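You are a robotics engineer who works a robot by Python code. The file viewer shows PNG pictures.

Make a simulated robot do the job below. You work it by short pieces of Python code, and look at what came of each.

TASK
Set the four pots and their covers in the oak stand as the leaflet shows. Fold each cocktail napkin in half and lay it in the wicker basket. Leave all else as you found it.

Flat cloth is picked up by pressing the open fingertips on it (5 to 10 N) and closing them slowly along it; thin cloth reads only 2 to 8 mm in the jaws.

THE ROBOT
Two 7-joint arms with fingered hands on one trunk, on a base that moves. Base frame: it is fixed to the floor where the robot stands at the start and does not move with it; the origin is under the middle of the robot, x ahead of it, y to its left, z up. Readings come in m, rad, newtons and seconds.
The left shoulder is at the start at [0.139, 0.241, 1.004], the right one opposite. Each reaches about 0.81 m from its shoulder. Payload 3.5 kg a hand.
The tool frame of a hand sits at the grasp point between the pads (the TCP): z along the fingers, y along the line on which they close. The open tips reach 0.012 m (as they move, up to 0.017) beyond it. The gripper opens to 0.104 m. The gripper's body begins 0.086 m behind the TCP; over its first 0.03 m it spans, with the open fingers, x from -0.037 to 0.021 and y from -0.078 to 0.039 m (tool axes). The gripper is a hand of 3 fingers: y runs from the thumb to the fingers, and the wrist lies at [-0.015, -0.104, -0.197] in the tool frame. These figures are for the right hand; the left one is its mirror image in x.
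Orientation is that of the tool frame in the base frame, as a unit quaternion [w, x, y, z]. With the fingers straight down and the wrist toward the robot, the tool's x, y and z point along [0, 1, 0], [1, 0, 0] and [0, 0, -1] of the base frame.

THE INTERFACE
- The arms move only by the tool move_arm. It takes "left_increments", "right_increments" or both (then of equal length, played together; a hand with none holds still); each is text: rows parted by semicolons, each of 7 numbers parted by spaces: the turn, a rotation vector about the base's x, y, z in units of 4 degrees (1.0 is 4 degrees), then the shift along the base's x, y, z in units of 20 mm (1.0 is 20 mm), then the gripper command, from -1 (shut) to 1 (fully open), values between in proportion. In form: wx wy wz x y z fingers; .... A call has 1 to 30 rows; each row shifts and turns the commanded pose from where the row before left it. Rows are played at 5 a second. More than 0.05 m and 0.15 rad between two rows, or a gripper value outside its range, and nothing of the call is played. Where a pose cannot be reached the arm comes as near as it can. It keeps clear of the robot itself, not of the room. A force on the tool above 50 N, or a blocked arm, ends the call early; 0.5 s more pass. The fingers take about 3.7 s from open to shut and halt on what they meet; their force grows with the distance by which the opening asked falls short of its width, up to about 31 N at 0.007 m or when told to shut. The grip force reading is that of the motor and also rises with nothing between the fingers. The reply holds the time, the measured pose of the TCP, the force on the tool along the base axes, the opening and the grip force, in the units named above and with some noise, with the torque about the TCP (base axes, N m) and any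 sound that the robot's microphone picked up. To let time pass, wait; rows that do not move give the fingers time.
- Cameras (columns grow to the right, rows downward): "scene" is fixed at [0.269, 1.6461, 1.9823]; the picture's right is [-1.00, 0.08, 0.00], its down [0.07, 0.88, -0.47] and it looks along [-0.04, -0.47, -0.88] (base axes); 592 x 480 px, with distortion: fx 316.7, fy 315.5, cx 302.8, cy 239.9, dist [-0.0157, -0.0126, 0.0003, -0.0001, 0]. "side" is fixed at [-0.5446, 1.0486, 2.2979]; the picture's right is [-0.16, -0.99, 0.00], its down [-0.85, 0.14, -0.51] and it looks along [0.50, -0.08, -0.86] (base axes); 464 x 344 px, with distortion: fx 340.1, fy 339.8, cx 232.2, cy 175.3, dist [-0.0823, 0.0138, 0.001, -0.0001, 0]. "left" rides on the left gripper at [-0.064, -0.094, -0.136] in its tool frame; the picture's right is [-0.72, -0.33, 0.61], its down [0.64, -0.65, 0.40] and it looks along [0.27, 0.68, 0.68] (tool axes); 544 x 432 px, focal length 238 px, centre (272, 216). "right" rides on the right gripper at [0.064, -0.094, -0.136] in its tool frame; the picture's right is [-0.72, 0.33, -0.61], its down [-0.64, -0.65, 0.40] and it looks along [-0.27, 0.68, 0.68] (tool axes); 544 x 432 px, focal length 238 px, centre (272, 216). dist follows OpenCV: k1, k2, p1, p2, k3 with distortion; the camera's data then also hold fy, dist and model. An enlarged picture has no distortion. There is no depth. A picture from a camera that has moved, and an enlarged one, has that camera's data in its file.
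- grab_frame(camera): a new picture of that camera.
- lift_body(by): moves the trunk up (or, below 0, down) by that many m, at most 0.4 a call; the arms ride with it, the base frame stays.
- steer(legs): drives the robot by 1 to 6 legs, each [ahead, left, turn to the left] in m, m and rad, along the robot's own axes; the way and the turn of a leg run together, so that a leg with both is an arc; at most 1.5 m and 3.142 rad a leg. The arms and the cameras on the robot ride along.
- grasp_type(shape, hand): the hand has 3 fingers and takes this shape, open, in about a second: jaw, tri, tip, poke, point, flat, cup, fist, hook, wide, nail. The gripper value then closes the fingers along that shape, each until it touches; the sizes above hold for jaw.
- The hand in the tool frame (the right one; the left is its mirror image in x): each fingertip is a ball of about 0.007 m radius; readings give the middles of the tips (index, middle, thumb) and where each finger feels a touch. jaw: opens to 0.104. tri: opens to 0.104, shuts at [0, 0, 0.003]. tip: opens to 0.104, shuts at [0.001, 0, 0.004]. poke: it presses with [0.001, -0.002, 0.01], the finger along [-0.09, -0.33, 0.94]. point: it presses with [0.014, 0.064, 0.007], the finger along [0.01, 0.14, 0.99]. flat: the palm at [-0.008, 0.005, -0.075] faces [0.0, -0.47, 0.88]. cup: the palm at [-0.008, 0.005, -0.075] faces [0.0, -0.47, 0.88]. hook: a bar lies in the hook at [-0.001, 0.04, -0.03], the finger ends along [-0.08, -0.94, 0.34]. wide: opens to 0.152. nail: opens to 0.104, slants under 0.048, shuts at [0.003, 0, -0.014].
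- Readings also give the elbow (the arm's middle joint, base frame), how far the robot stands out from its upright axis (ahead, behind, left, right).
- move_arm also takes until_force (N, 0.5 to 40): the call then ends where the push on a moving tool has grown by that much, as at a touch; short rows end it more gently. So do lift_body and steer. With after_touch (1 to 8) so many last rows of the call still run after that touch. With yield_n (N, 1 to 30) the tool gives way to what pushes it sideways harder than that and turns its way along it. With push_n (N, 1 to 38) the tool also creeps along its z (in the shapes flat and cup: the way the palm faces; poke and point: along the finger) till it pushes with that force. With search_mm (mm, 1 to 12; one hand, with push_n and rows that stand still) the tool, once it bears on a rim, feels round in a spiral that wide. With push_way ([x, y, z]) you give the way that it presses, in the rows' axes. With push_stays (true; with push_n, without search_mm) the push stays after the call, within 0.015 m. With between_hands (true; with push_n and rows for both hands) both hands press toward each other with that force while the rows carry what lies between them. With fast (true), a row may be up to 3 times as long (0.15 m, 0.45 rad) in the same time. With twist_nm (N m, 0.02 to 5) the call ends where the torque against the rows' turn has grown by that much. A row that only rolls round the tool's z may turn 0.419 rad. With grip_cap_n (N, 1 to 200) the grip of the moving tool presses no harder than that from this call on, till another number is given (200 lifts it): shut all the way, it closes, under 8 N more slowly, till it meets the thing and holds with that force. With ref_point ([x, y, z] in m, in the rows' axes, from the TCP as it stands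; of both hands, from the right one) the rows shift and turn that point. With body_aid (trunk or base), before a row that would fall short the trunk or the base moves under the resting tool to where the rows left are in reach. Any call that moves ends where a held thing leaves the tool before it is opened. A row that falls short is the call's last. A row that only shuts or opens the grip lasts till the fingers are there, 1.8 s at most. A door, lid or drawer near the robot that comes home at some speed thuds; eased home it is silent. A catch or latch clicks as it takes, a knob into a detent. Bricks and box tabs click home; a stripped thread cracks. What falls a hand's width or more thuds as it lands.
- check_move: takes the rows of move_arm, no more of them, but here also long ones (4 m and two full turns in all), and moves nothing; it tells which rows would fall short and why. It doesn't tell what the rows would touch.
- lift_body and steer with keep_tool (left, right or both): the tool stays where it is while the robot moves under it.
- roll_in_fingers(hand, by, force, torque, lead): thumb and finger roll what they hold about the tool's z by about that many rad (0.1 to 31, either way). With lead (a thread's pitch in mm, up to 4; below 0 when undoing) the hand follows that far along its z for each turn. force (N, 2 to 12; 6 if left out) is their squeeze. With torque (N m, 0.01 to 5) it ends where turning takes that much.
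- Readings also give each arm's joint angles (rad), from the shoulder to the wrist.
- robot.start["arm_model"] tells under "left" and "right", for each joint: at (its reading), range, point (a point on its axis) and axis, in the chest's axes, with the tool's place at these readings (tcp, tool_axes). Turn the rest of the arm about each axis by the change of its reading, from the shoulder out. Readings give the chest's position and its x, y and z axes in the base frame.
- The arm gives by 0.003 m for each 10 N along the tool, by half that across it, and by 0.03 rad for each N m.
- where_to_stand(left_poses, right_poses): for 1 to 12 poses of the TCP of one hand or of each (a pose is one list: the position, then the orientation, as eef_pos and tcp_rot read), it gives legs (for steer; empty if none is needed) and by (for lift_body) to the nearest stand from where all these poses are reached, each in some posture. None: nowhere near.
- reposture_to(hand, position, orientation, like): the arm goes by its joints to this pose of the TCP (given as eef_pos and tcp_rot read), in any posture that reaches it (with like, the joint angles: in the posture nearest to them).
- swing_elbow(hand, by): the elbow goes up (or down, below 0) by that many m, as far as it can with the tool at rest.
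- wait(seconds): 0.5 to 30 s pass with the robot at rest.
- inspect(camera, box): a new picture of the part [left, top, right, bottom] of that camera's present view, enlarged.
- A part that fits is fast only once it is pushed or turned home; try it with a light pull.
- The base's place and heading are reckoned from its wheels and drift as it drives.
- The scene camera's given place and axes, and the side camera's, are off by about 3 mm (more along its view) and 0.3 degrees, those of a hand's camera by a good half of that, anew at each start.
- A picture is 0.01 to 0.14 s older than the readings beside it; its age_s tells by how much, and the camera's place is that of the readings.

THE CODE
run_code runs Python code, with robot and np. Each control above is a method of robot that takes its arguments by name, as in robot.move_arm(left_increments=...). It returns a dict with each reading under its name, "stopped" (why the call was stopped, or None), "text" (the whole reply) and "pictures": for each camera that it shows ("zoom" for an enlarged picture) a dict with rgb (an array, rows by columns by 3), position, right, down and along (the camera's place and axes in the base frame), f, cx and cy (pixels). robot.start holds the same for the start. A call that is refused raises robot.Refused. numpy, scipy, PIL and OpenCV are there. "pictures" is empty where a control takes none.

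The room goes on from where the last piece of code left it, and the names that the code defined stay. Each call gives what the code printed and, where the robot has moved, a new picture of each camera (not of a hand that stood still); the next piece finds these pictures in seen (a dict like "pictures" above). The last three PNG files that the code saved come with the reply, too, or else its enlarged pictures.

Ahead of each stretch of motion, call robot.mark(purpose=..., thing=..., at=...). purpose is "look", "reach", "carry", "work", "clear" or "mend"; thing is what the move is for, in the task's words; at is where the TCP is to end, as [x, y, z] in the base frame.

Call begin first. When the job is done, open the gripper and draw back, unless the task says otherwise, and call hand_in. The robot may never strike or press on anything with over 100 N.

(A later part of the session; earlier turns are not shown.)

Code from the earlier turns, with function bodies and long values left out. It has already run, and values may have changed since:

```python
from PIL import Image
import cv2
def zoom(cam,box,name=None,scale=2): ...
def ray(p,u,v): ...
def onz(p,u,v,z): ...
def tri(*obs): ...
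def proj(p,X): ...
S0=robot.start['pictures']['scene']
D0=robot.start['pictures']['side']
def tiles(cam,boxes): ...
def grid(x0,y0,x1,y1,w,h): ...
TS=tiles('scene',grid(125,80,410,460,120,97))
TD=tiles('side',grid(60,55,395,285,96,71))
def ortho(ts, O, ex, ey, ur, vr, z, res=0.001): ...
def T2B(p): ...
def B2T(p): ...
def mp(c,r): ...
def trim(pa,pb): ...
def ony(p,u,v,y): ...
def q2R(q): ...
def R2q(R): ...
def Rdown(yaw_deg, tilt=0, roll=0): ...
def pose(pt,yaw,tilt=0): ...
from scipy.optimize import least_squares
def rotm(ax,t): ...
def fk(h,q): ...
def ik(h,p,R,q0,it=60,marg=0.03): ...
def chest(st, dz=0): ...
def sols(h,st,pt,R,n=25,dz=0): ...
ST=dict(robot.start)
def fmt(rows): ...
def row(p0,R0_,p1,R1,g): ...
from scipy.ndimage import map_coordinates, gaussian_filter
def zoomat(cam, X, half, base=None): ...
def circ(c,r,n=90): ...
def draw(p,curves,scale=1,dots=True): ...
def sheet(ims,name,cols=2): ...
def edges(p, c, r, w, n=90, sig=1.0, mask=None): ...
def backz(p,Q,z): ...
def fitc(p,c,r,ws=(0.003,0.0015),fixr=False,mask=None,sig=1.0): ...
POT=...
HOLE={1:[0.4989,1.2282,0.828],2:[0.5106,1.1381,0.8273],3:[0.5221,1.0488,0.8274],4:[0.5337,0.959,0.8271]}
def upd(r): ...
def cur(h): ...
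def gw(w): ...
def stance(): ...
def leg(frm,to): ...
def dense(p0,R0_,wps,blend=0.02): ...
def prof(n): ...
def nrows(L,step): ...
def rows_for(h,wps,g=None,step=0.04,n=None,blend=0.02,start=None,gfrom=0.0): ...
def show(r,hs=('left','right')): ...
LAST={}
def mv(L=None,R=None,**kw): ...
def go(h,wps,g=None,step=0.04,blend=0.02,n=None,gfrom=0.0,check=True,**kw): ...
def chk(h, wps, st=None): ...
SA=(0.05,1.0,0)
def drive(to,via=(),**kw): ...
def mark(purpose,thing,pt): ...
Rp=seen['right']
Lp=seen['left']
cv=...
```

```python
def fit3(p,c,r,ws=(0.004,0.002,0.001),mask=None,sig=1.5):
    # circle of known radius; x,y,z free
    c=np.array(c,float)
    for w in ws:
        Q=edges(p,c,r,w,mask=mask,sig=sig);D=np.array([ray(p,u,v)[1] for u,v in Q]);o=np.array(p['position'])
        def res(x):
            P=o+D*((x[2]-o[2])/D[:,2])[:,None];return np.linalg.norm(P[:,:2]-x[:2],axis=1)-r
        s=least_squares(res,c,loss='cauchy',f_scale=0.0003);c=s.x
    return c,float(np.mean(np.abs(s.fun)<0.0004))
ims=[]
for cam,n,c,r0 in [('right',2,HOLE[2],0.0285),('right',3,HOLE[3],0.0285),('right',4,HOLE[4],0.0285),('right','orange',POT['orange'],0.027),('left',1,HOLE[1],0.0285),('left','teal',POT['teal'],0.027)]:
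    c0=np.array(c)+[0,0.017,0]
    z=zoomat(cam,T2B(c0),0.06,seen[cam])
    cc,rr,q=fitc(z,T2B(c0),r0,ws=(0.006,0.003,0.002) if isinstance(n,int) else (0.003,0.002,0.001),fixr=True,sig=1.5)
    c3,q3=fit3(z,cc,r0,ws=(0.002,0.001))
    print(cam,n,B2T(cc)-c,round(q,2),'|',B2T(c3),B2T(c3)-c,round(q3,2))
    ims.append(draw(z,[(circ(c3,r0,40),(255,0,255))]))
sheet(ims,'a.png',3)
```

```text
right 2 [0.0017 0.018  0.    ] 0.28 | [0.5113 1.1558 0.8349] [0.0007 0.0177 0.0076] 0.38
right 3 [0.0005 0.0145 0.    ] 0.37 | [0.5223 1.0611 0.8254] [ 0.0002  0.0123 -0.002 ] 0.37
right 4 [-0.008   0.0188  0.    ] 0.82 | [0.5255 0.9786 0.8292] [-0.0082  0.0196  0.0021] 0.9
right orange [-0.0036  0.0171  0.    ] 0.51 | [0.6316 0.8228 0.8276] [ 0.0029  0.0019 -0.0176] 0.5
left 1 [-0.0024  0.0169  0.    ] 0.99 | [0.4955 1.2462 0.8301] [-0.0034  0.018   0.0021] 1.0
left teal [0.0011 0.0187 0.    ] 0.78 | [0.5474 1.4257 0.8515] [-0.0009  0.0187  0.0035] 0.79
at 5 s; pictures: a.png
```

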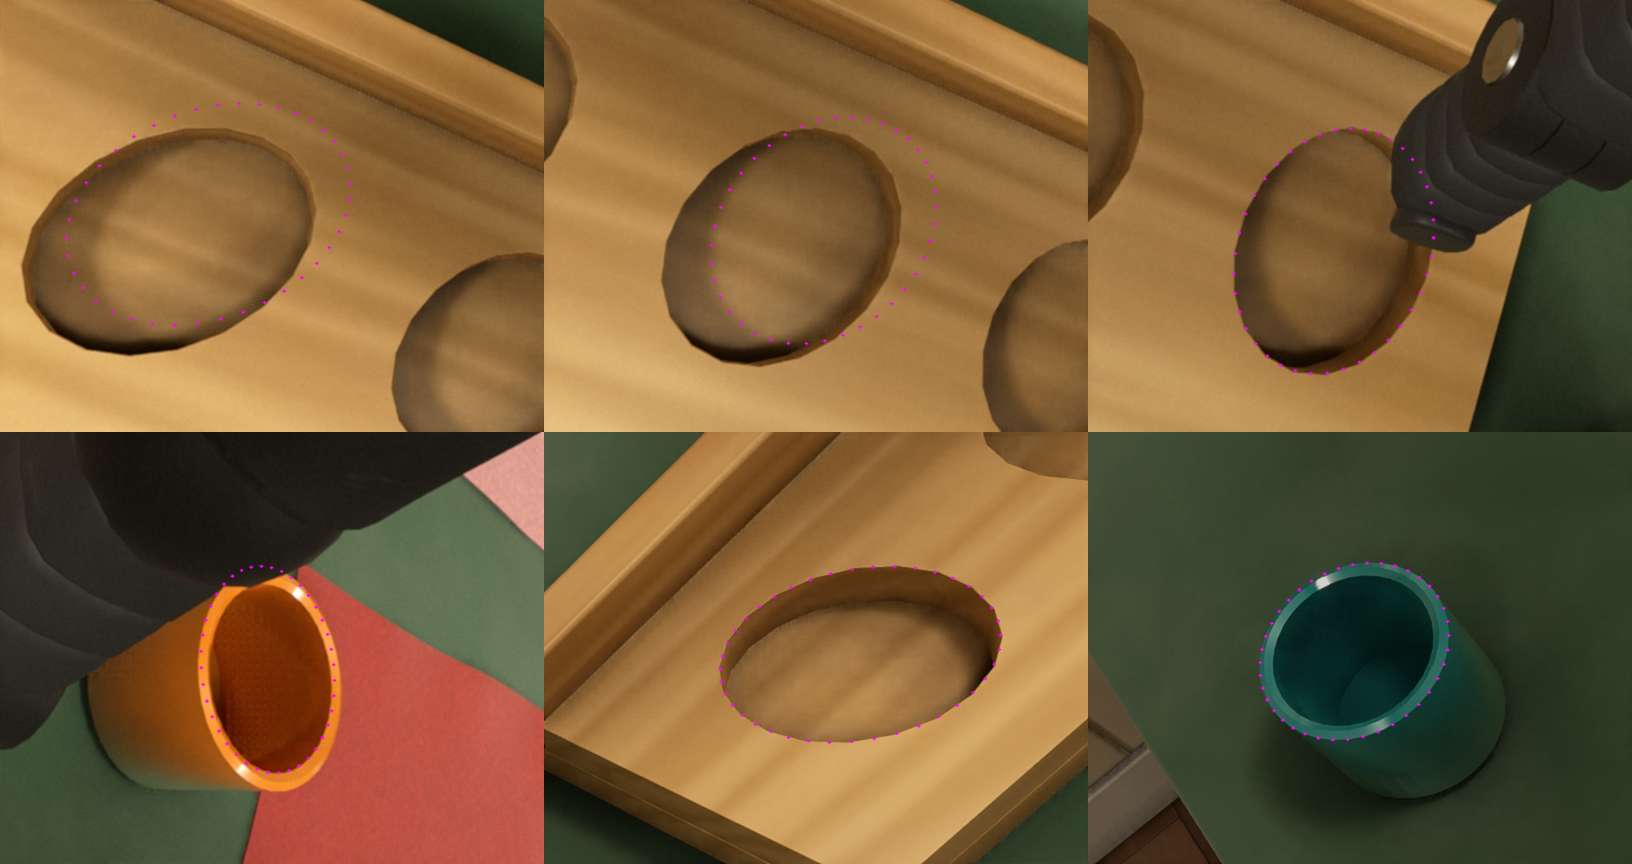

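```python
def find(p,c,radii,rng_=0.012,res=0.00025,sig=1.2):
    c=np.array(c,float);h=rng_+max(radii)+0.002;n=int(h/res);g=np.arange(-n,n+1)*res
    X,Y=np.meshgrid(c[0]+g,c[1]+g);q=proj(p,np.c_[X.ravel(),Y.ravel(),np.full(X.size,c[2])]).reshape(X.shape+(2,)).astype(np.float32)
    im=cv2.remap(np.ascontiguousarray(p['rgb']),q[...,0],q[...,1],cv2.INTER_LINEAR,borderMode=cv2.BORDER_REPLICATE).astype(np.float32)
    im=np.log(cv2.GaussianBlur(im,(0,0),sig)+15)
    gx=cv2.Sobel(im,cv2.CV_32F,1,0)/8;gy=cv2.Sobel(im,cv2.CV_32F,0,1)/8
    m=int(rng_/res);S=np.zeros((2*m+1,2*m+1))
    for t in np.linspace(0,2*np.pi,120,endpoint=False):
        ct,st=np.cos(t),np.sin(t)
        for r in radii:
            i=n+int(round(r*st/res));j=n+int(round(r*ct/res));sl=(slice(i-m,i+m+1),slice(j-m,j+m+1))
            rad=np.linalg.norm(gx[sl]*ct+gy[sl]*st,axis=2);tan=np.linalg.norm(-gx[sl]*st+gy[sl]*ct,axis=2)
            S+=np.clip(rad-tan,0,0.06)
    i,j=np.unravel_index(np.argmax(gaussian_filter(S,0.7)),S.shape)
    return c+[(j-m)*res,(i-m)*res,0]
RH=0.0285;RO=0.027;RI=0.0229
ims=[];ZA={}
for cam,n,c,rad in [('right',2,HOLE[2],[RH]),('right',3,HOLE[3],[RH]),('right',4,HOLE[4],[RH]),('right','orange',POT['orange'],[RI,RO]),('left',1,HOLE[1],[RH]),('left','teal',POT['teal'],[RI,RO])]:
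    c0=np.array(c)+[-0.005,0.02,0]
    z=zoomat(cam,T2B(c0),0.06,seen[cam]);ZA[n]=z
    cf=find(z,T2B(c0),rad)
    cc,rr,q=fitc(z,cf,rad[0],ws=(0.0012,0.001),sig=1.5)
    c3,q3=fit3(z,cc,rad[0],ws=(0.0012,0.001))
    print(cam,n,B2T(cc)-c,round(rr,4),round(q,2),'|',B2T(c3),B2T(c3)-c,round(q3,2))
    ims.append(draw(z,[(circ(cc,rr,40),(255,0,255))]))
sheet(ims,'a.png',3)
for n in POT:
  for cam,ts in (('scene',TS),('side',TD)):
    c=T2B(POT[n]);best=max(ts,key=lambda p:min(*proj(p,c)[0],*(np.array(p['rgb'].shape[1::-1])-proj(p,c)[0])))
    cf=find(best,c,[RI,RO],0.005);cc,rr,q=fitc(best,cf,RI,ws=(0.0012,0.001));print(n,cam,B2T(cc),round(rr,4),round(q,2))
```

```text
right 2 [-0.0077  0.0206  0.    ] 0.0286 0.99 | [0.5028 1.1586 0.829 ] [-0.0078  0.0205  0.0017] 0.99
right 3 [-0.0078  0.0194  0.    ] 0.0286 1.0 | [0.5141 1.0685 0.8289] [-0.008   0.0197  0.0015] 1.0
right 4 [-0.008   0.0188  0.    ] 0.0286 0.9 | [0.5255 0.9784 0.8287] [-0.0082  0.0194  0.0016] 0.89
right orange [-0.0069  0.0153  0.    ] 0.0234 0.92 | [0.6188 0.8419 0.8519] [-0.0099  0.021   0.0067] 0.89
left 1 [-0.0024  0.0169  0.    ] 0.0287 1.0 | [0.4954 1.2463 0.8303] [-0.0035  0.0181  0.0023] 1.0
left teal [0.0015 0.0188 0.    ] 0.0232 0.96 | [0.5475 1.4257 0.8516] [-0.0008  0.0187  0.0036] 0.96
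teal scene [0.5477 1.409  0.848 ] 0.0228 1.0
teal side [0.5504 1.4069 0.848 ] 0.0231 0.78
purple scene [0.4972 0.8399 0.8455] 0.023 0.84
purple side [0.4981 0.8376 0.8455] 0.0232 0.76
orange scene [0.6287 0.8226 0.8452] 0.0228 0.92
orange side [0.6301 0.8195 0.8452] 0.0231 0.8
yellow scene [1.0156 0.8089 0.8424] 0.023 0.89
yellow side [1.0196 0.8045 0.8424] 0.023 0.8
at 5 s; pictures: a.png
```

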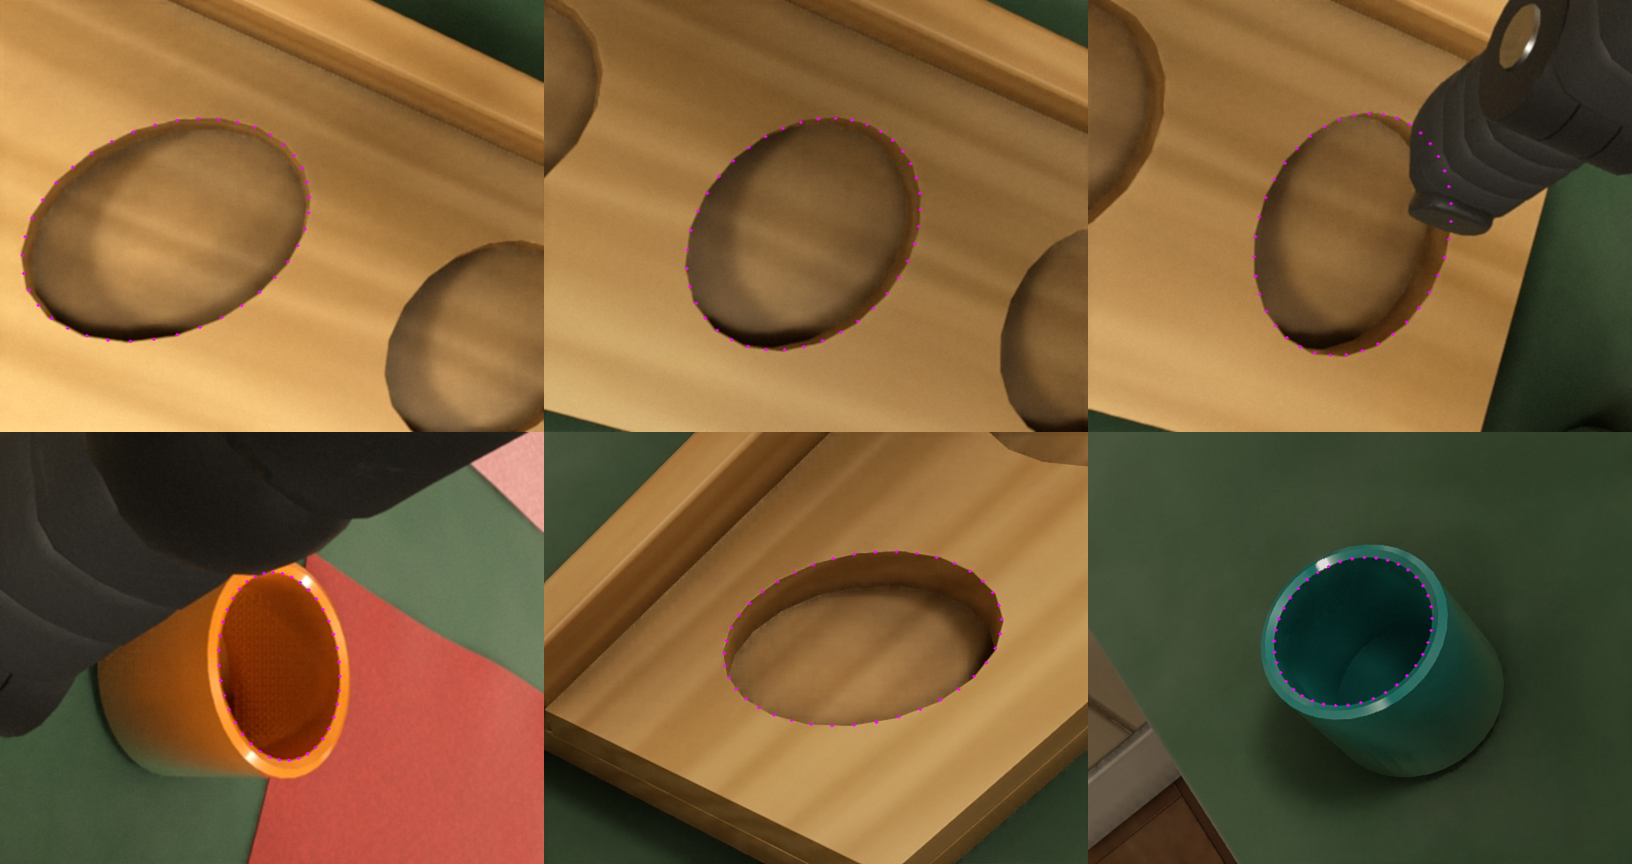

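```python
pp=np.array([0.488,0.859,0.850])
mark('reach','purple pot',pp-[0,0,0.016])
r=go('right',[(T2B([0.50,0.875,0.95]),Rdown(40)),(T2B([0.488,0.859,0.885]),Rdown(45))],g=gw(0.078))
def meas(cam,ct,radii,rng_=0.012,half=0.055,base=None,name=None):
    base=base or robot.grab_frame(camera=cam)['pictures'][cam]
    z=zoomat(cam,T2B(ct),half,base)
    cf=find(z,T2B(ct),radii,rng_)
    cc,rr,q=fitc(z,cf,radii[0],ws=(0.0012,0.001),sig=1.5)
    c3,q3=fit3(z,cc,radii[0],ws=(0.0012,0.001))
    print(cam,'at z:',B2T(cc),'r',round(rr,4),round(q,2),'| free:',B2T(c3),round(q3,2))
    return B2T(cc),B2T(c3),draw(z,[(circ(cc,rr,40),(255,0,255))]),z
m=meas('right',pp,[RI,RO]);sheet([m[2]],'a.png',1)
```

```text
t=7.7 stopped: None
  right T [0.488  0.8593 0.8848] yaw 45.0 z [ 0.001  0.002 -1.   ] F [-0.2, 0.1, -0.1] w 0.0789 g 0.1 elb [0.32 0.52 1.03] q [ 2.02  1.19 -1.34  2.46  1.54 -1.18  0.53]
  > right joints allow a turn about the tool's z of: [0.175, -3.665]
right at z: [0.4999 0.8559 0.85  ] r 0.0233 0.38 | free: [0.4971 0.8552 0.8538] 0.38
at 8 s; pictures: scene, right, side, a.png
```

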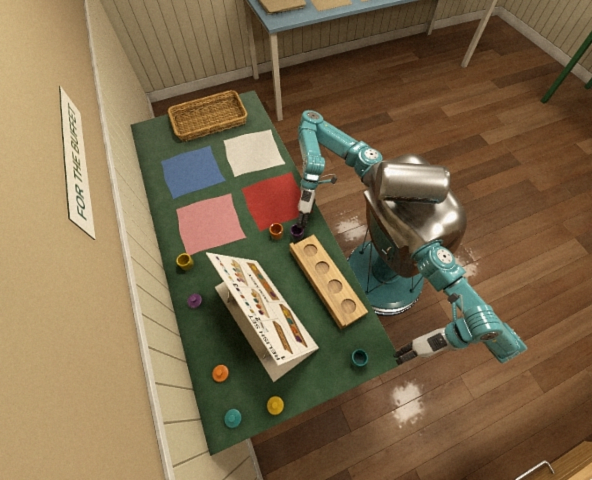

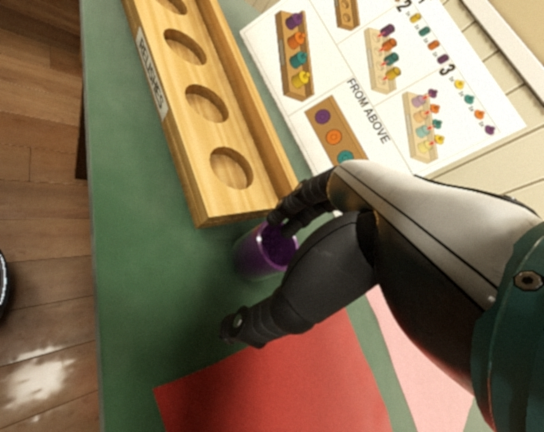

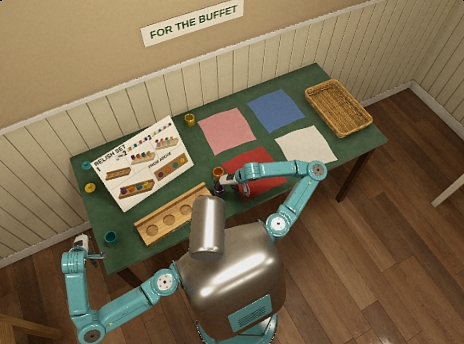

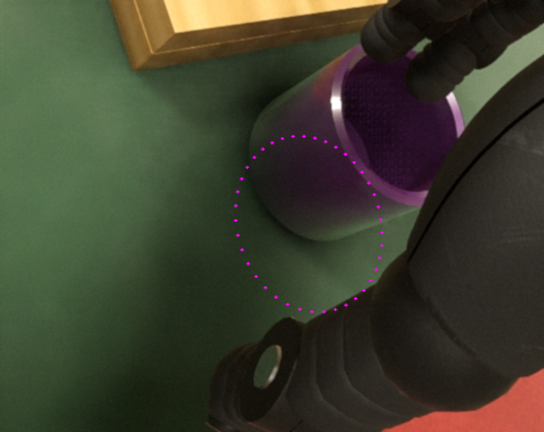

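```python
print(r['text'])
z1=zoom('scene',[262,195,332,255],'a.png')
z2=zoom('side',[195,155,260,210],'b.png')
Rp=seen['right']
cv=[(circ(T2B(np.array(c)+[-0.008,0.02,0.002]),0.0285,40),(255,0,255)) for c in HOLE.values()]+[(circ(T2B(np.array(c)+[-0.008,0.02,0.005]),0.027,40),(0,255,255)) for c in POT.values()]
sheet([draw(Rp,cv,2)],'c.png',1)
```

```text
clock: 7.7
left_eef_pos: [-0.0706, 1.5405, 1.0388]
left_tcp_rot: [-0.001, 0.59, 0.807, -0.001]
left_wrist_force: [0.3, 0.1, 0.2]
left_ft_torque: [-0.01, 0.05, 0.01]
left_gripper_width: 0.1037
left_grasp_force: 0.0
left_shape: jaw
left_fingertips: [[-0.0056, 0.0577, 0.0027], [0.0105, 0.0591, 0.0038], [-0.0002, -0.0585, 0.0019]]
left_joint angles: [-0.986, 1.408, 2.321, 2.065, 1.801, -1.848, 0.387]
left_elbow: [-0.346, 1.547, 1.016]
right_eef_pos: [0.1851, 0.9707, 0.8848]
right_tcp_rot: [0.0, 0.227, 0.974, 0.001]
right_wrist_force: [-0.2, 0.1, -0.1]
right_ft_torque: [0.0, -0.03, 0.01]
right_gripper_width: 0.0789
right_grasp_force: 0.1
right_shape: jaw
right_fingertips: [[0.0061, 0.0458, 0.0035], [-0.0113, 0.0456, 0.0045], [0.0, -0.0471, 0.0025]]
right_joint angles: [2.025, 1.192, -1.342, 2.463, 1.543, -1.178, 0.534]
right_elbow: [0.136, 0.597, 1.026]
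right joints allow a turn about the tool's z of: [0.175, -3.665]
trunk travel left (down, up): [-0.105, 0.649]
robot x, y, heading: [-0.2818, 0.9989, 0.311]
stands out: [0.5, 0.24, 0.61, 0.57]
chest position: [-0.1675, 1.0352, 1.0103]
chest axes: [[0.8975, 0.288, -0.3341], [-0.3055, 0.9522, 0.0], [0.3181, 0.1021, 0.9425]]
at 8 s; pictures: a.png, b.png, c.png
```

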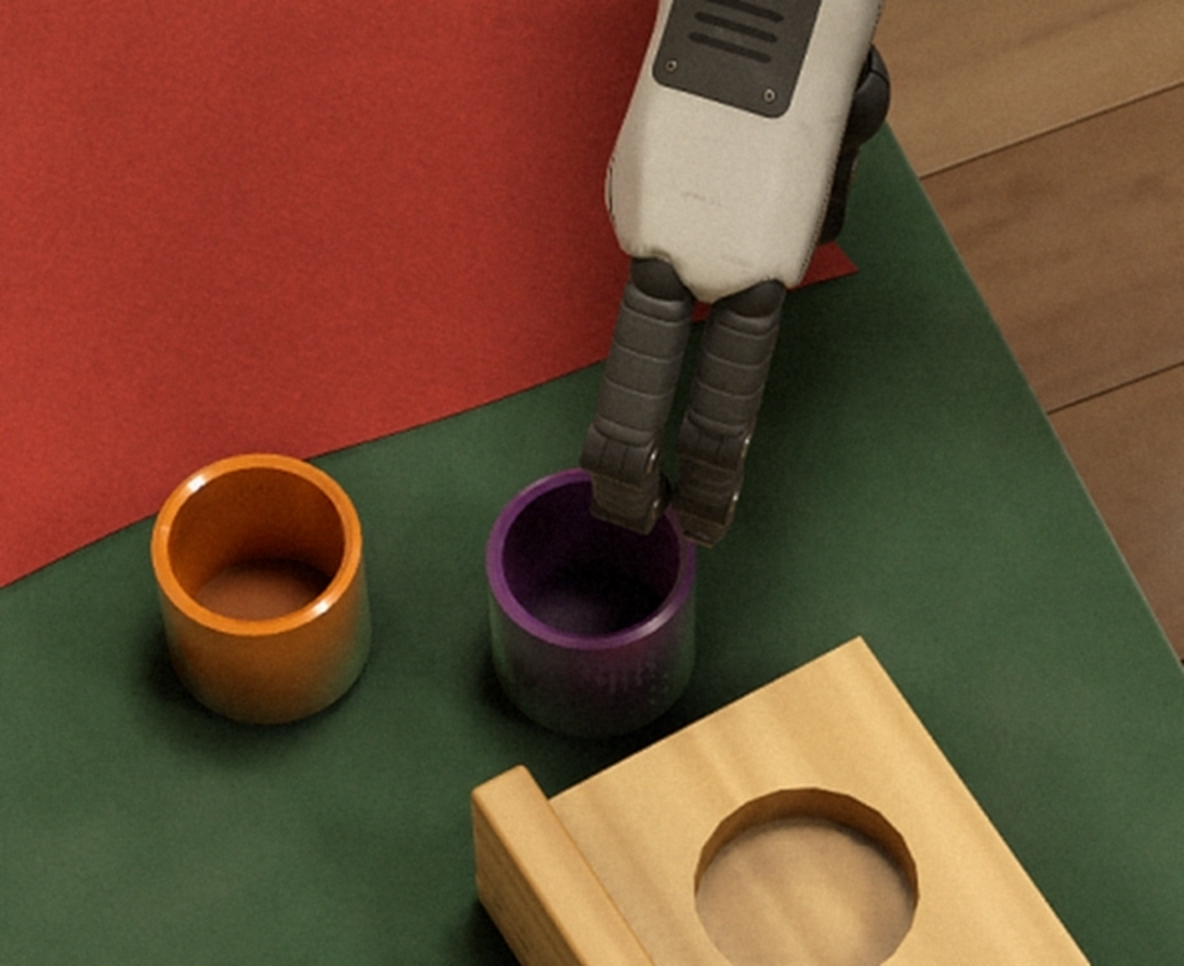

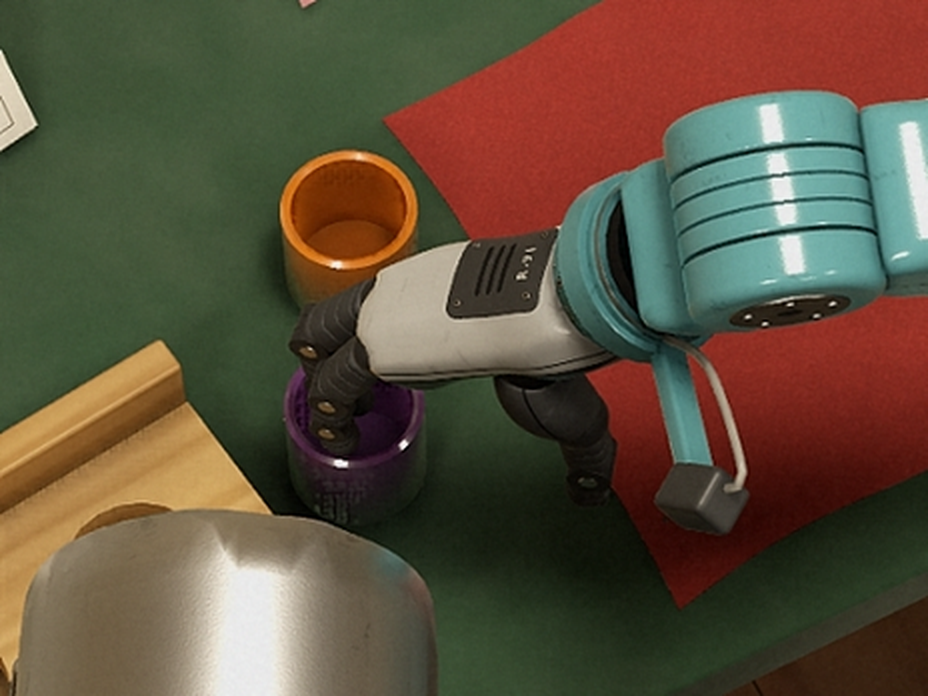

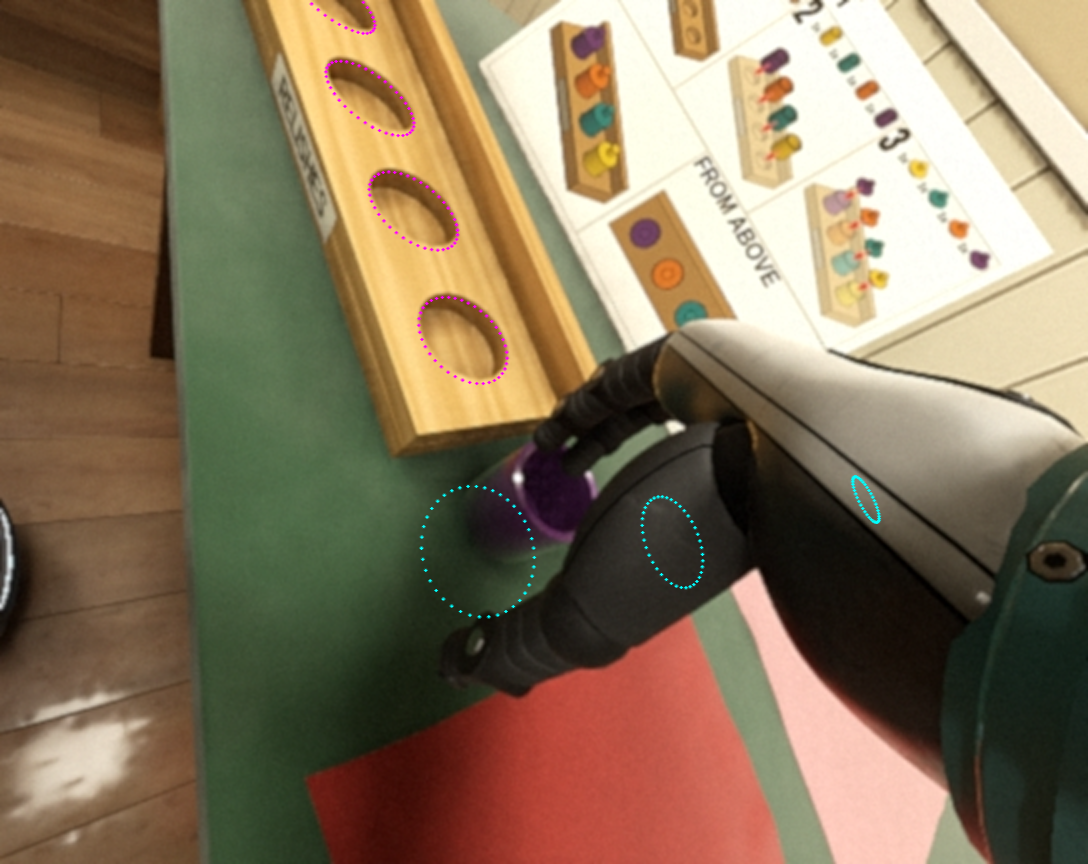

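```python
rows=rows_for('right',[(T2B([0.50,0.875,0.95]),Rdown(40)),(T2B([0.488,0.859,0.885]),Rdown(45))],start=(T2B([0.5682,1.0559,1.0431]),Rdown(-0.8)))
print(np.array([B2T(T2B([0.5682,1.0559,1.0431])+0.02*x) for x in np.cumsum(np.array(rows)[:,3:6],0)]).round(3))
for cam,base in (('scene',S0),('side',D0)):
    m=meas(cam,[0.547,0.865,0.8455],[RI,RO],0.02,0.07,base)
    m=meas(cam,POT['orange'],[RI,RO],0.01,0.07,base)
m=meas('right',[0.539,0.885,0.851],[RI,RO],0.02,0.06);ims=[m[2]]
for k in (4,3,2):
    m=meas('right',np.r_[np.array(HOLE[k][:2])+[-0.008,0.02],0.829],[RH],0.008);ims.append(m[2])
sheet(ims,'a.png',2)
```

```text
[[0.564 1.046 1.038]
 [0.556 1.024 1.027]
 [0.545 0.993 1.011]
 [0.533 0.962 0.995]
 [0.521 0.932 0.979]
 [0.51  0.901 0.963]
 [0.5   0.877 0.942]
 [0.493 0.866 0.913]
 [0.49  0.861 0.893]
 [0.488 0.859 0.885]]
scene at z: [0.5507 0.8606 0.8455] r 0.0231 0.72 | free: [0.5524 0.8651 0.8539] 0.7
scene at z: [0.6285 0.8225 0.8452] r 0.023 0.98 | free: [0.629  0.8246 0.8489] 0.98
side at z: [0.5494 0.8579 0.8455] r 0.0231 0.59 | free: [0.5387 0.8624 0.8672] 0.49
side at z: [0.63   0.8195 0.8452] r 0.023 0.93 | free: [0.6251 0.8216 0.854 ] 0.92
right at z: [0.5416 0.8805 0.851 ] r 0.0232 0.72 | free: [0.5393 0.8799 0.8534] 0.67
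right at z: [0.527  0.9815 0.829 ] r 0.0287 1.0 | free: [0.5258 0.9804 0.8305] 0.99
right at z: [0.5155 1.0722 0.829 ] r 0.0287 1.0 | free: [0.5146 1.0706 0.8303] 0.99
right at z: [0.5042 1.1627 0.829 ] r 0.0286 0.99 | free: [0.5035 1.1611 0.83  ] 0.96
at 8 s; pictures: a.png
```

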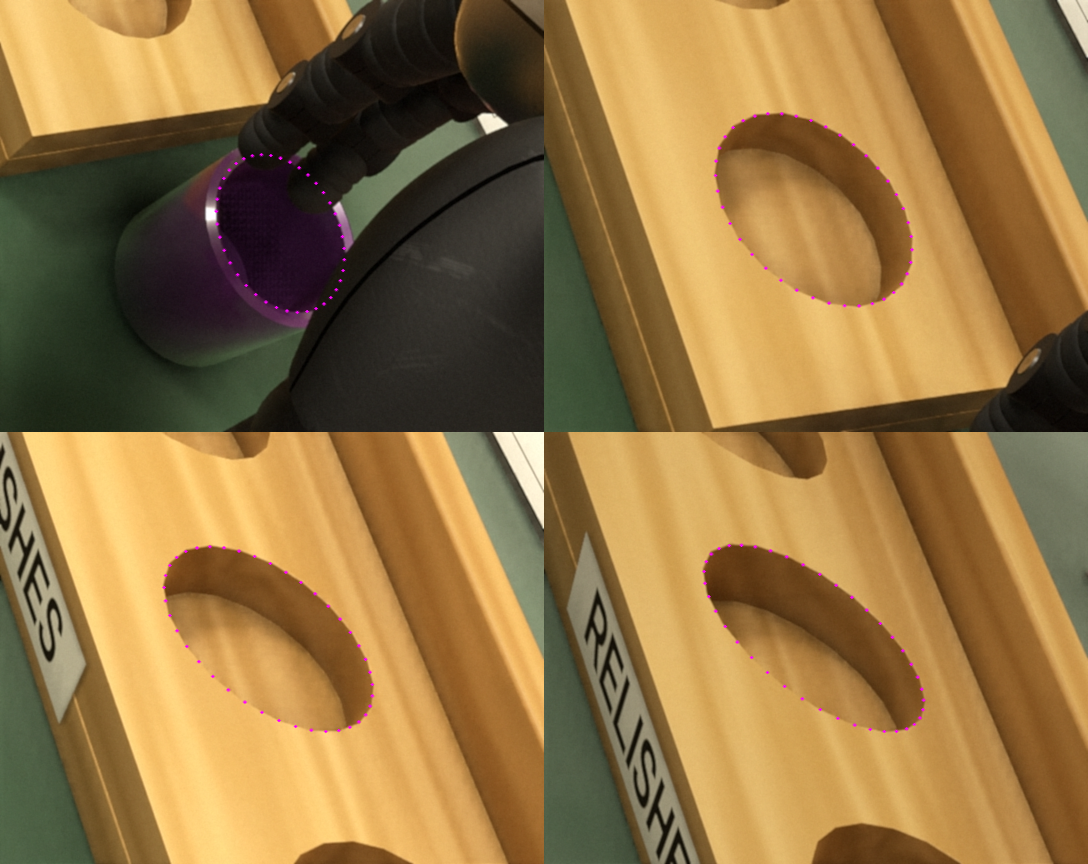

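```python
pp=np.array([0.5405,0.880,0.852])
def tcp_for(h,c,R,z):  # table-frame centre of a round thing -> TCP (base)
    off=np.array([-0.002 if h=='right' else 0.002,0,0]);return T2B([c[0],c[1],z])-R@off
Rg=Rdown(22)
mark('reach','purple pot',[pp[0],pp[1],0.84])
r=go('right',[(tcp_for('right',pp,Rg,0.885),Rg),(tcp_for('right',pp,Rg,0.840),Rg)],step=0.016,blend=0.007)
m=meas('right',pp,[RI,RO],0.01,0.06);sheet([m[2]],'a.png',1)
p,R=cur('right');print('pot in tool',R.T@(T2B(m[0])-p),R.T@(T2B(m[1])-p))
```

```text
t=10.6 stopped: None
  right T [0.5396 0.8824 0.8404] yaw 22.2 z [ 0.  0. -1.] F [0.0, 0.1, -0.2] w 0.0789 g 0.1 elb [0.38 0.56 1.02] q [ 1.96  0.96 -1.48  2.4   1.12 -1.32  1.09]
  > right joints allow a turn about the tool's z of: [1.92, -3.84]
right at z: [0.5466 0.8822 0.852 ] r 0.0229 0.69 | free: [0.5464 0.8822 0.8522] 0.63
pot in tool [-0.0028  0.0065 -0.0116] [-0.0027  0.0063 -0.0118]
at 11 s; pictures: scene, right, side, a.png
```

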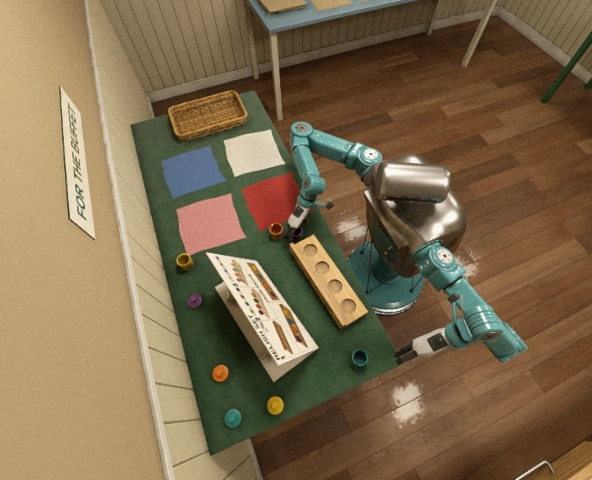

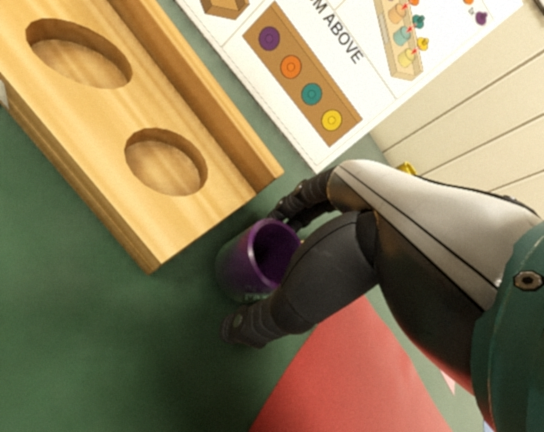

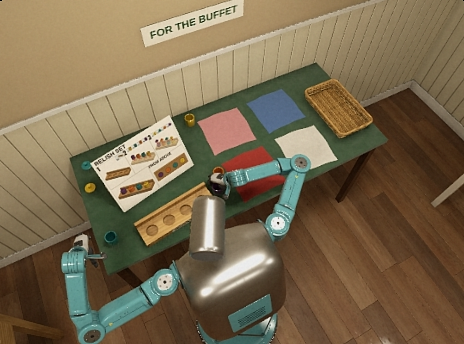

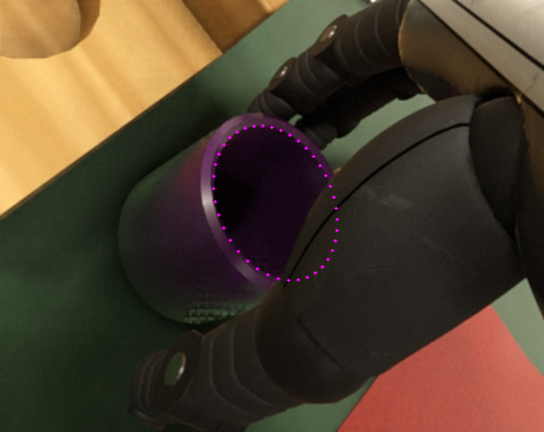

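```python
pp=np.array([0.5466,0.8822,0.852])
rows=rows_for('right',[(tcp_for('right',pp,Rg,0.840),Rg)],g=-1,n=2)+[[0,0,0,0,0,0,-1]]*3
r=mv(R=rows,grip_cap_n=14)
print(r['right_fingertips'])
m=meas('right',pp,[RI,RO],0.01,0.06);sheet([m[2]],'a.png',1)
p,R=cur('right');print('pot in tool',R.T@(T2B(m[0])-p),R.T@(T2B(m[1])-p))
```

```text
t=12.1 stopped: None
  right T [0.5453 0.8843 0.84  ] yaw 21.7 z [ 0.  0. -1.] F [-0.5, -0.4, 0.0] w 0.051 g 7.6 elb [0.38 0.56 1.01] q [ 1.95  0.95 -1.48  2.38  1.11 -1.32  1.1 ]
  > right_touch: [-, [-0.0099, 0.0237, 0.0044], [0.0004, -0.0277, 0.0027]]
  > right joints allow a turn about the tool's z of: [1.92, -3.84]
[[0.006, 0.0335, 0.004], [-0.0111, 0.0289, 0.0039], [0.0001, -0.0352, 0.003]]
right at z: [0.5428 0.8805 0.852 ] r 0.023 0.63 | free: [0.542  0.8806 0.853 ] 0.56
pot in tool [-0.0026 -0.0036 -0.012 ] [-0.0022 -0.0044 -0.013 ]
at 12 s; pictures: scene, right, side, a.png
```

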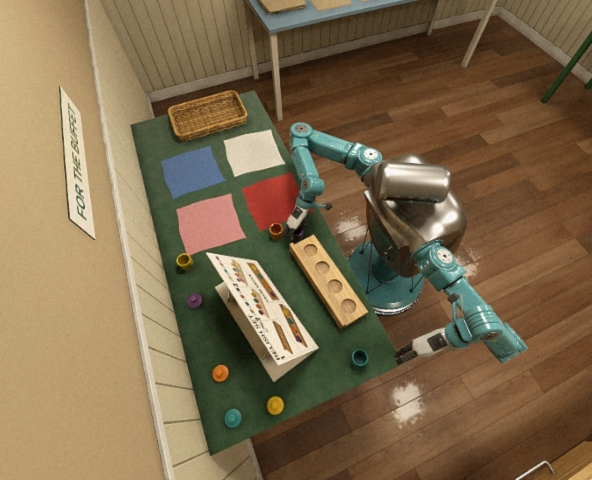

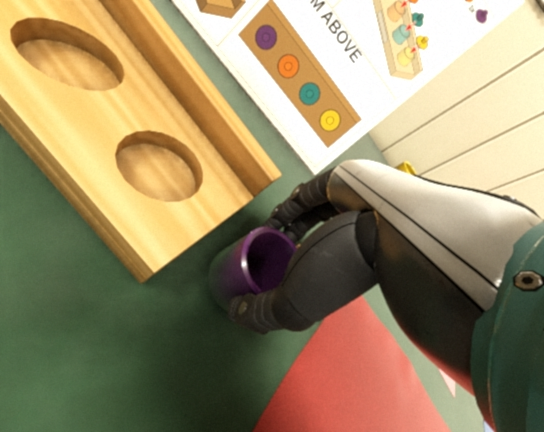

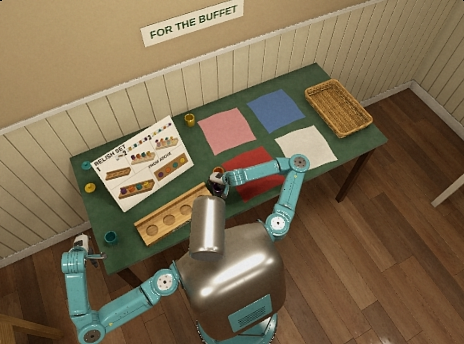

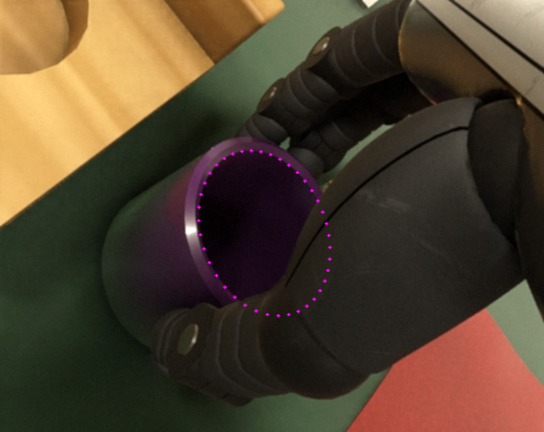

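```python
p,R=cur('right');pt=B2T(p)
h1=np.array([0.4917,1.2507,0.830]);Rh=Rdown(65)
off=np.array([-0.0025,-0.004,0])
mark('carry','purple pot',[h1[0],h1[1],0.855])
tg=T2B([h1[0],h1[1],0.897])-Rh@off
r=go('right',[(p+[0,0,0.085],R),(tg+[0,0,0.028],Rh),(tg,Rh)],step=0.035,blend=0.015)
print(r['right_fingertips'])
def held(h,guess=(0,0,-0.012),radii=(RI,RO),rng_=0.008,half=0.075):
    p,R=cur(h);m=meas(h,B2T(p+R@np.array(guess)),list(radii),rng_,half)
    print('  in tool',R.T@(T2B(m[0])-p),R.T@(T2B(m[1])-p));return m
m=held('right');m2=meas('right',h1,[RH],0.006,0.06);sheet([m[2],m2[2]],'a.png',2)
```

```text
t=16.0 stopped: None
  right T [0.4916 1.2557 0.8972] yaw 65.0 z [ 0.002 -0.005 -1.   ] F [0.1, 0.0, -1.1] w 0.0445 g 14.0 elb [0.47 0.88 1.1 ] q [ 2.24 -0.2  -1.57  1.51  1.51 -1.    0.67]
  > right_touch: [[0.0042, 0.0237, 0.0044], [-0.0092, 0.0234, 0.0036], [-0.0005, -0.0276, 0.0037]]
  > right joints allow a turn about the tool's z of: [0.698, -1.047]
[[0.0059, 0.0293, 0.004], [-0.0111, 0.0289, 0.0039], [0.0002, -0.0324, 0.0032]]
right at z: [0.4923 1.2528 0.9092] r 0.0227 0.62 | free: [0.4933 1.2533 0.908 ] 0.57
  in tool [-0.002  -0.0023 -0.012 ] [-0.0025 -0.0014 -0.0108]
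right at z: [0.4937 1.2475 0.83  ] r 0.0283 0.72 | free: [0.4941 1.2477 0.8295] 0.68
at 16 s; pictures: scene, right, side, a.png
```

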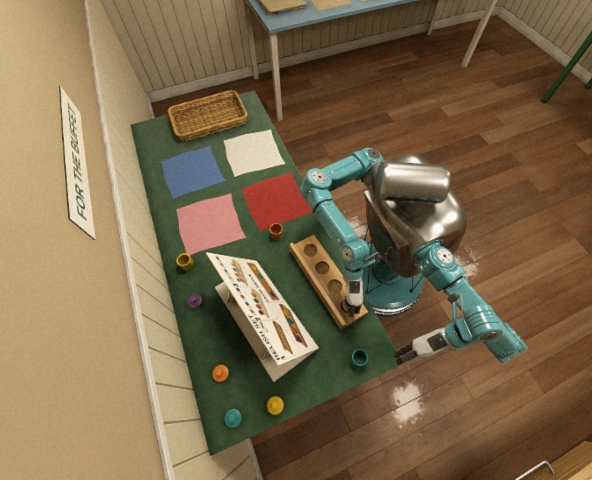

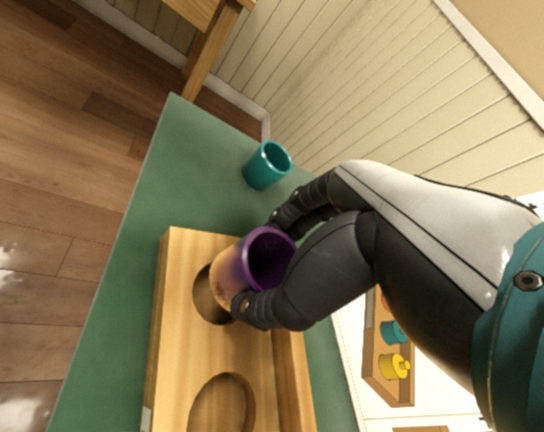

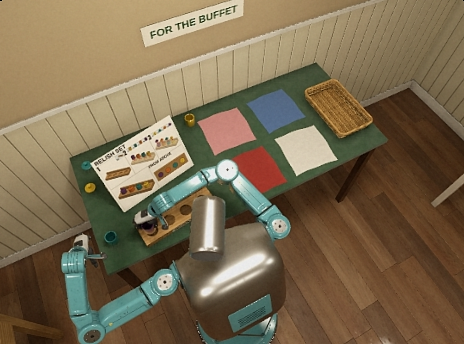

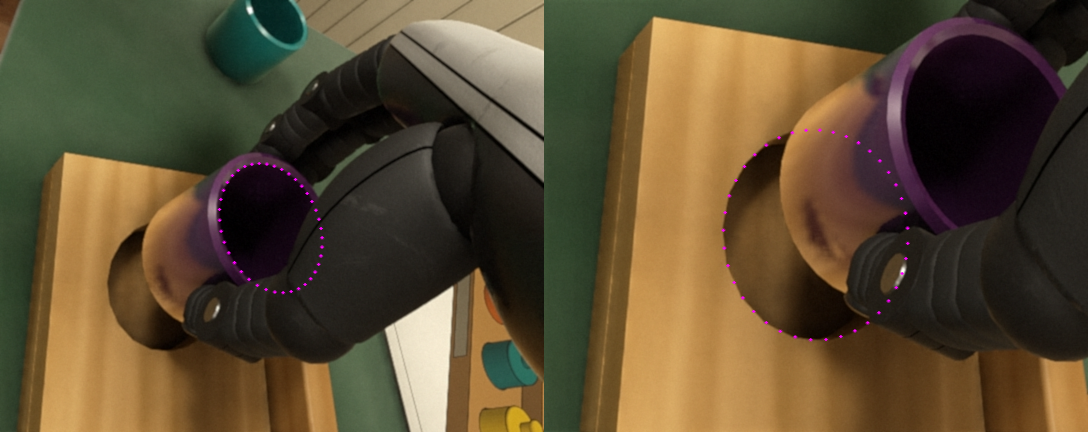

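```python
def potcurves(top,bot):
    return [(circ(T2B(top),RO,50),(255,0,255)),(circ(T2B(bot),RO,50),(0,255,255))]
top=np.array([0.4926,1.2529,0.9088]);bot=top+[0,0,-0.052]
ims=[draw(m2[3],potcurves(top,bot))]
mlh=meas('left',[0.4955,1.2463,0.830],[RH],0.004,0.06)
mlp=meas('left',top,[RI,RO],0.008,0.07)
ims.append(draw(mlp[3],potcurves(mlp[0],mlp[0]-[0,0,0.052])))
ms=meas('scene',top-[-0.006,0.02,0.002],[RI,RO],0.008,0.07,S0);ims.append(draw(ms[3],potcurves(ms[0],ms[0]-[0,0,0.052])+[(circ(T2B([0.498,1.2296,0.828]),RH,40),(0,255,0))]))
ms=meas('side',top-[-0.006,0.02,0.002],[RI,RO],0.008,0.07,D0);ims.append(draw(ms[3],potcurves(ms[0],ms[0]-[0,0,0.052])+[(circ(T2B([0.4994,1.2271,0.828]),RH,40),(0,255,0))]))
sheet(ims,'a.png',2)
```

```text
left at z: [0.4957 1.246  0.83  ] r 0.0285 0.77 | free: [0.4955 1.2462 0.8304] 0.74
left at z: [0.4948 1.2518 0.9088] r 0.0232 0.82 | free: [0.493  1.2537 0.9118] 0.8
scene at z: [0.4974 1.2353 0.9068] r 0.0229 0.54 | free: [0.4975 1.2355 0.9072] 0.51
side at z: [0.4967 1.233  0.9068] r 0.0223 0.66 | free: [0.5162 1.2349 0.8664] 0.39
at 16 s; pictures: a.png
```

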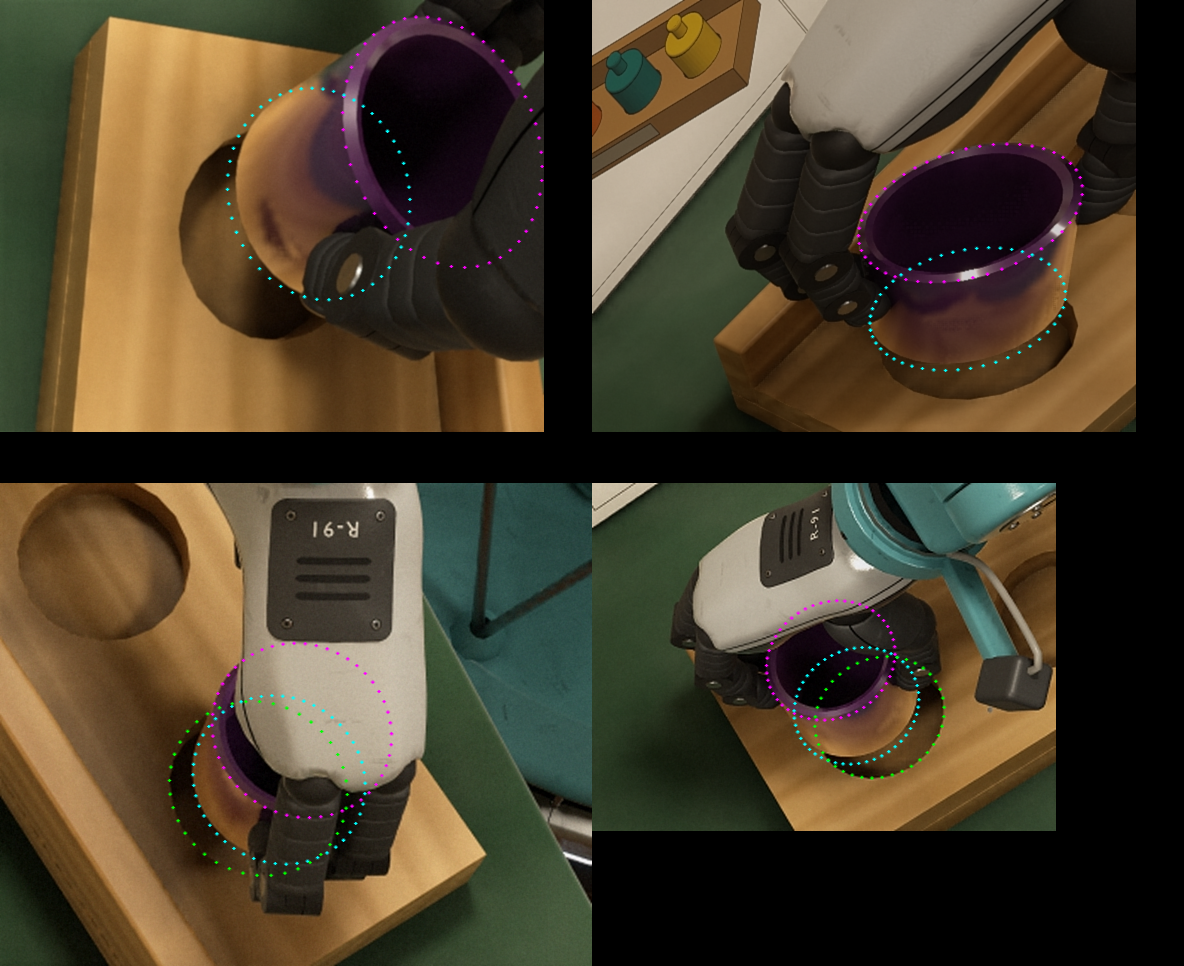

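```python
p,R=cur('right');d=T2B([0.001,-0.0055,0])
r=go('right',[(p+d+[0,0,-0.012],R),(p+d+[0,0,-0.05],R)],step=0.006,blend=0.003,until_force=4)
m=held('right');sheet([m[2]],'a.png',1)
```

```text
t=18.8 stopped: stopped in row 10 (right hand): the force on the tool changed by as much as was asked; the commanded pose now lies on the row's line, as far along as the tool got
  right T [0.4926 1.2502 0.8558] yaw 64.9 z [ 0.003 -0.003 -1.   ] F [-0.1, -0.4, -0.4] w 0.0445 g 13.7 elb [0.48 0.87 1.07] q [ 2.13 -0.18 -1.6   1.57  1.38 -0.99  0.72]
  > right_touch: [[0.0033, 0.0237, 0.0037], [-0.0096, 0.0245, 0.0042], [0.0, -0.0278, 0.003]]
  > right joints allow a turn about the tool's z of: [0.873, -1.222]
  > stopped in row 10 (right hand): the force on the tool changed by as much as was asked; the commanded pose now lies on the row's line, as far along as the tool got
right at z: [0.4929 1.2474 0.8678] r 0.0227 0.68 | free: [0.4949 1.2492 0.8645] 0.46
  in tool [-0.0015 -0.0024 -0.012 ] [-0.0025  0.0001 -0.0087]
at 19 s; pictures: scene, right, side, a.png
```

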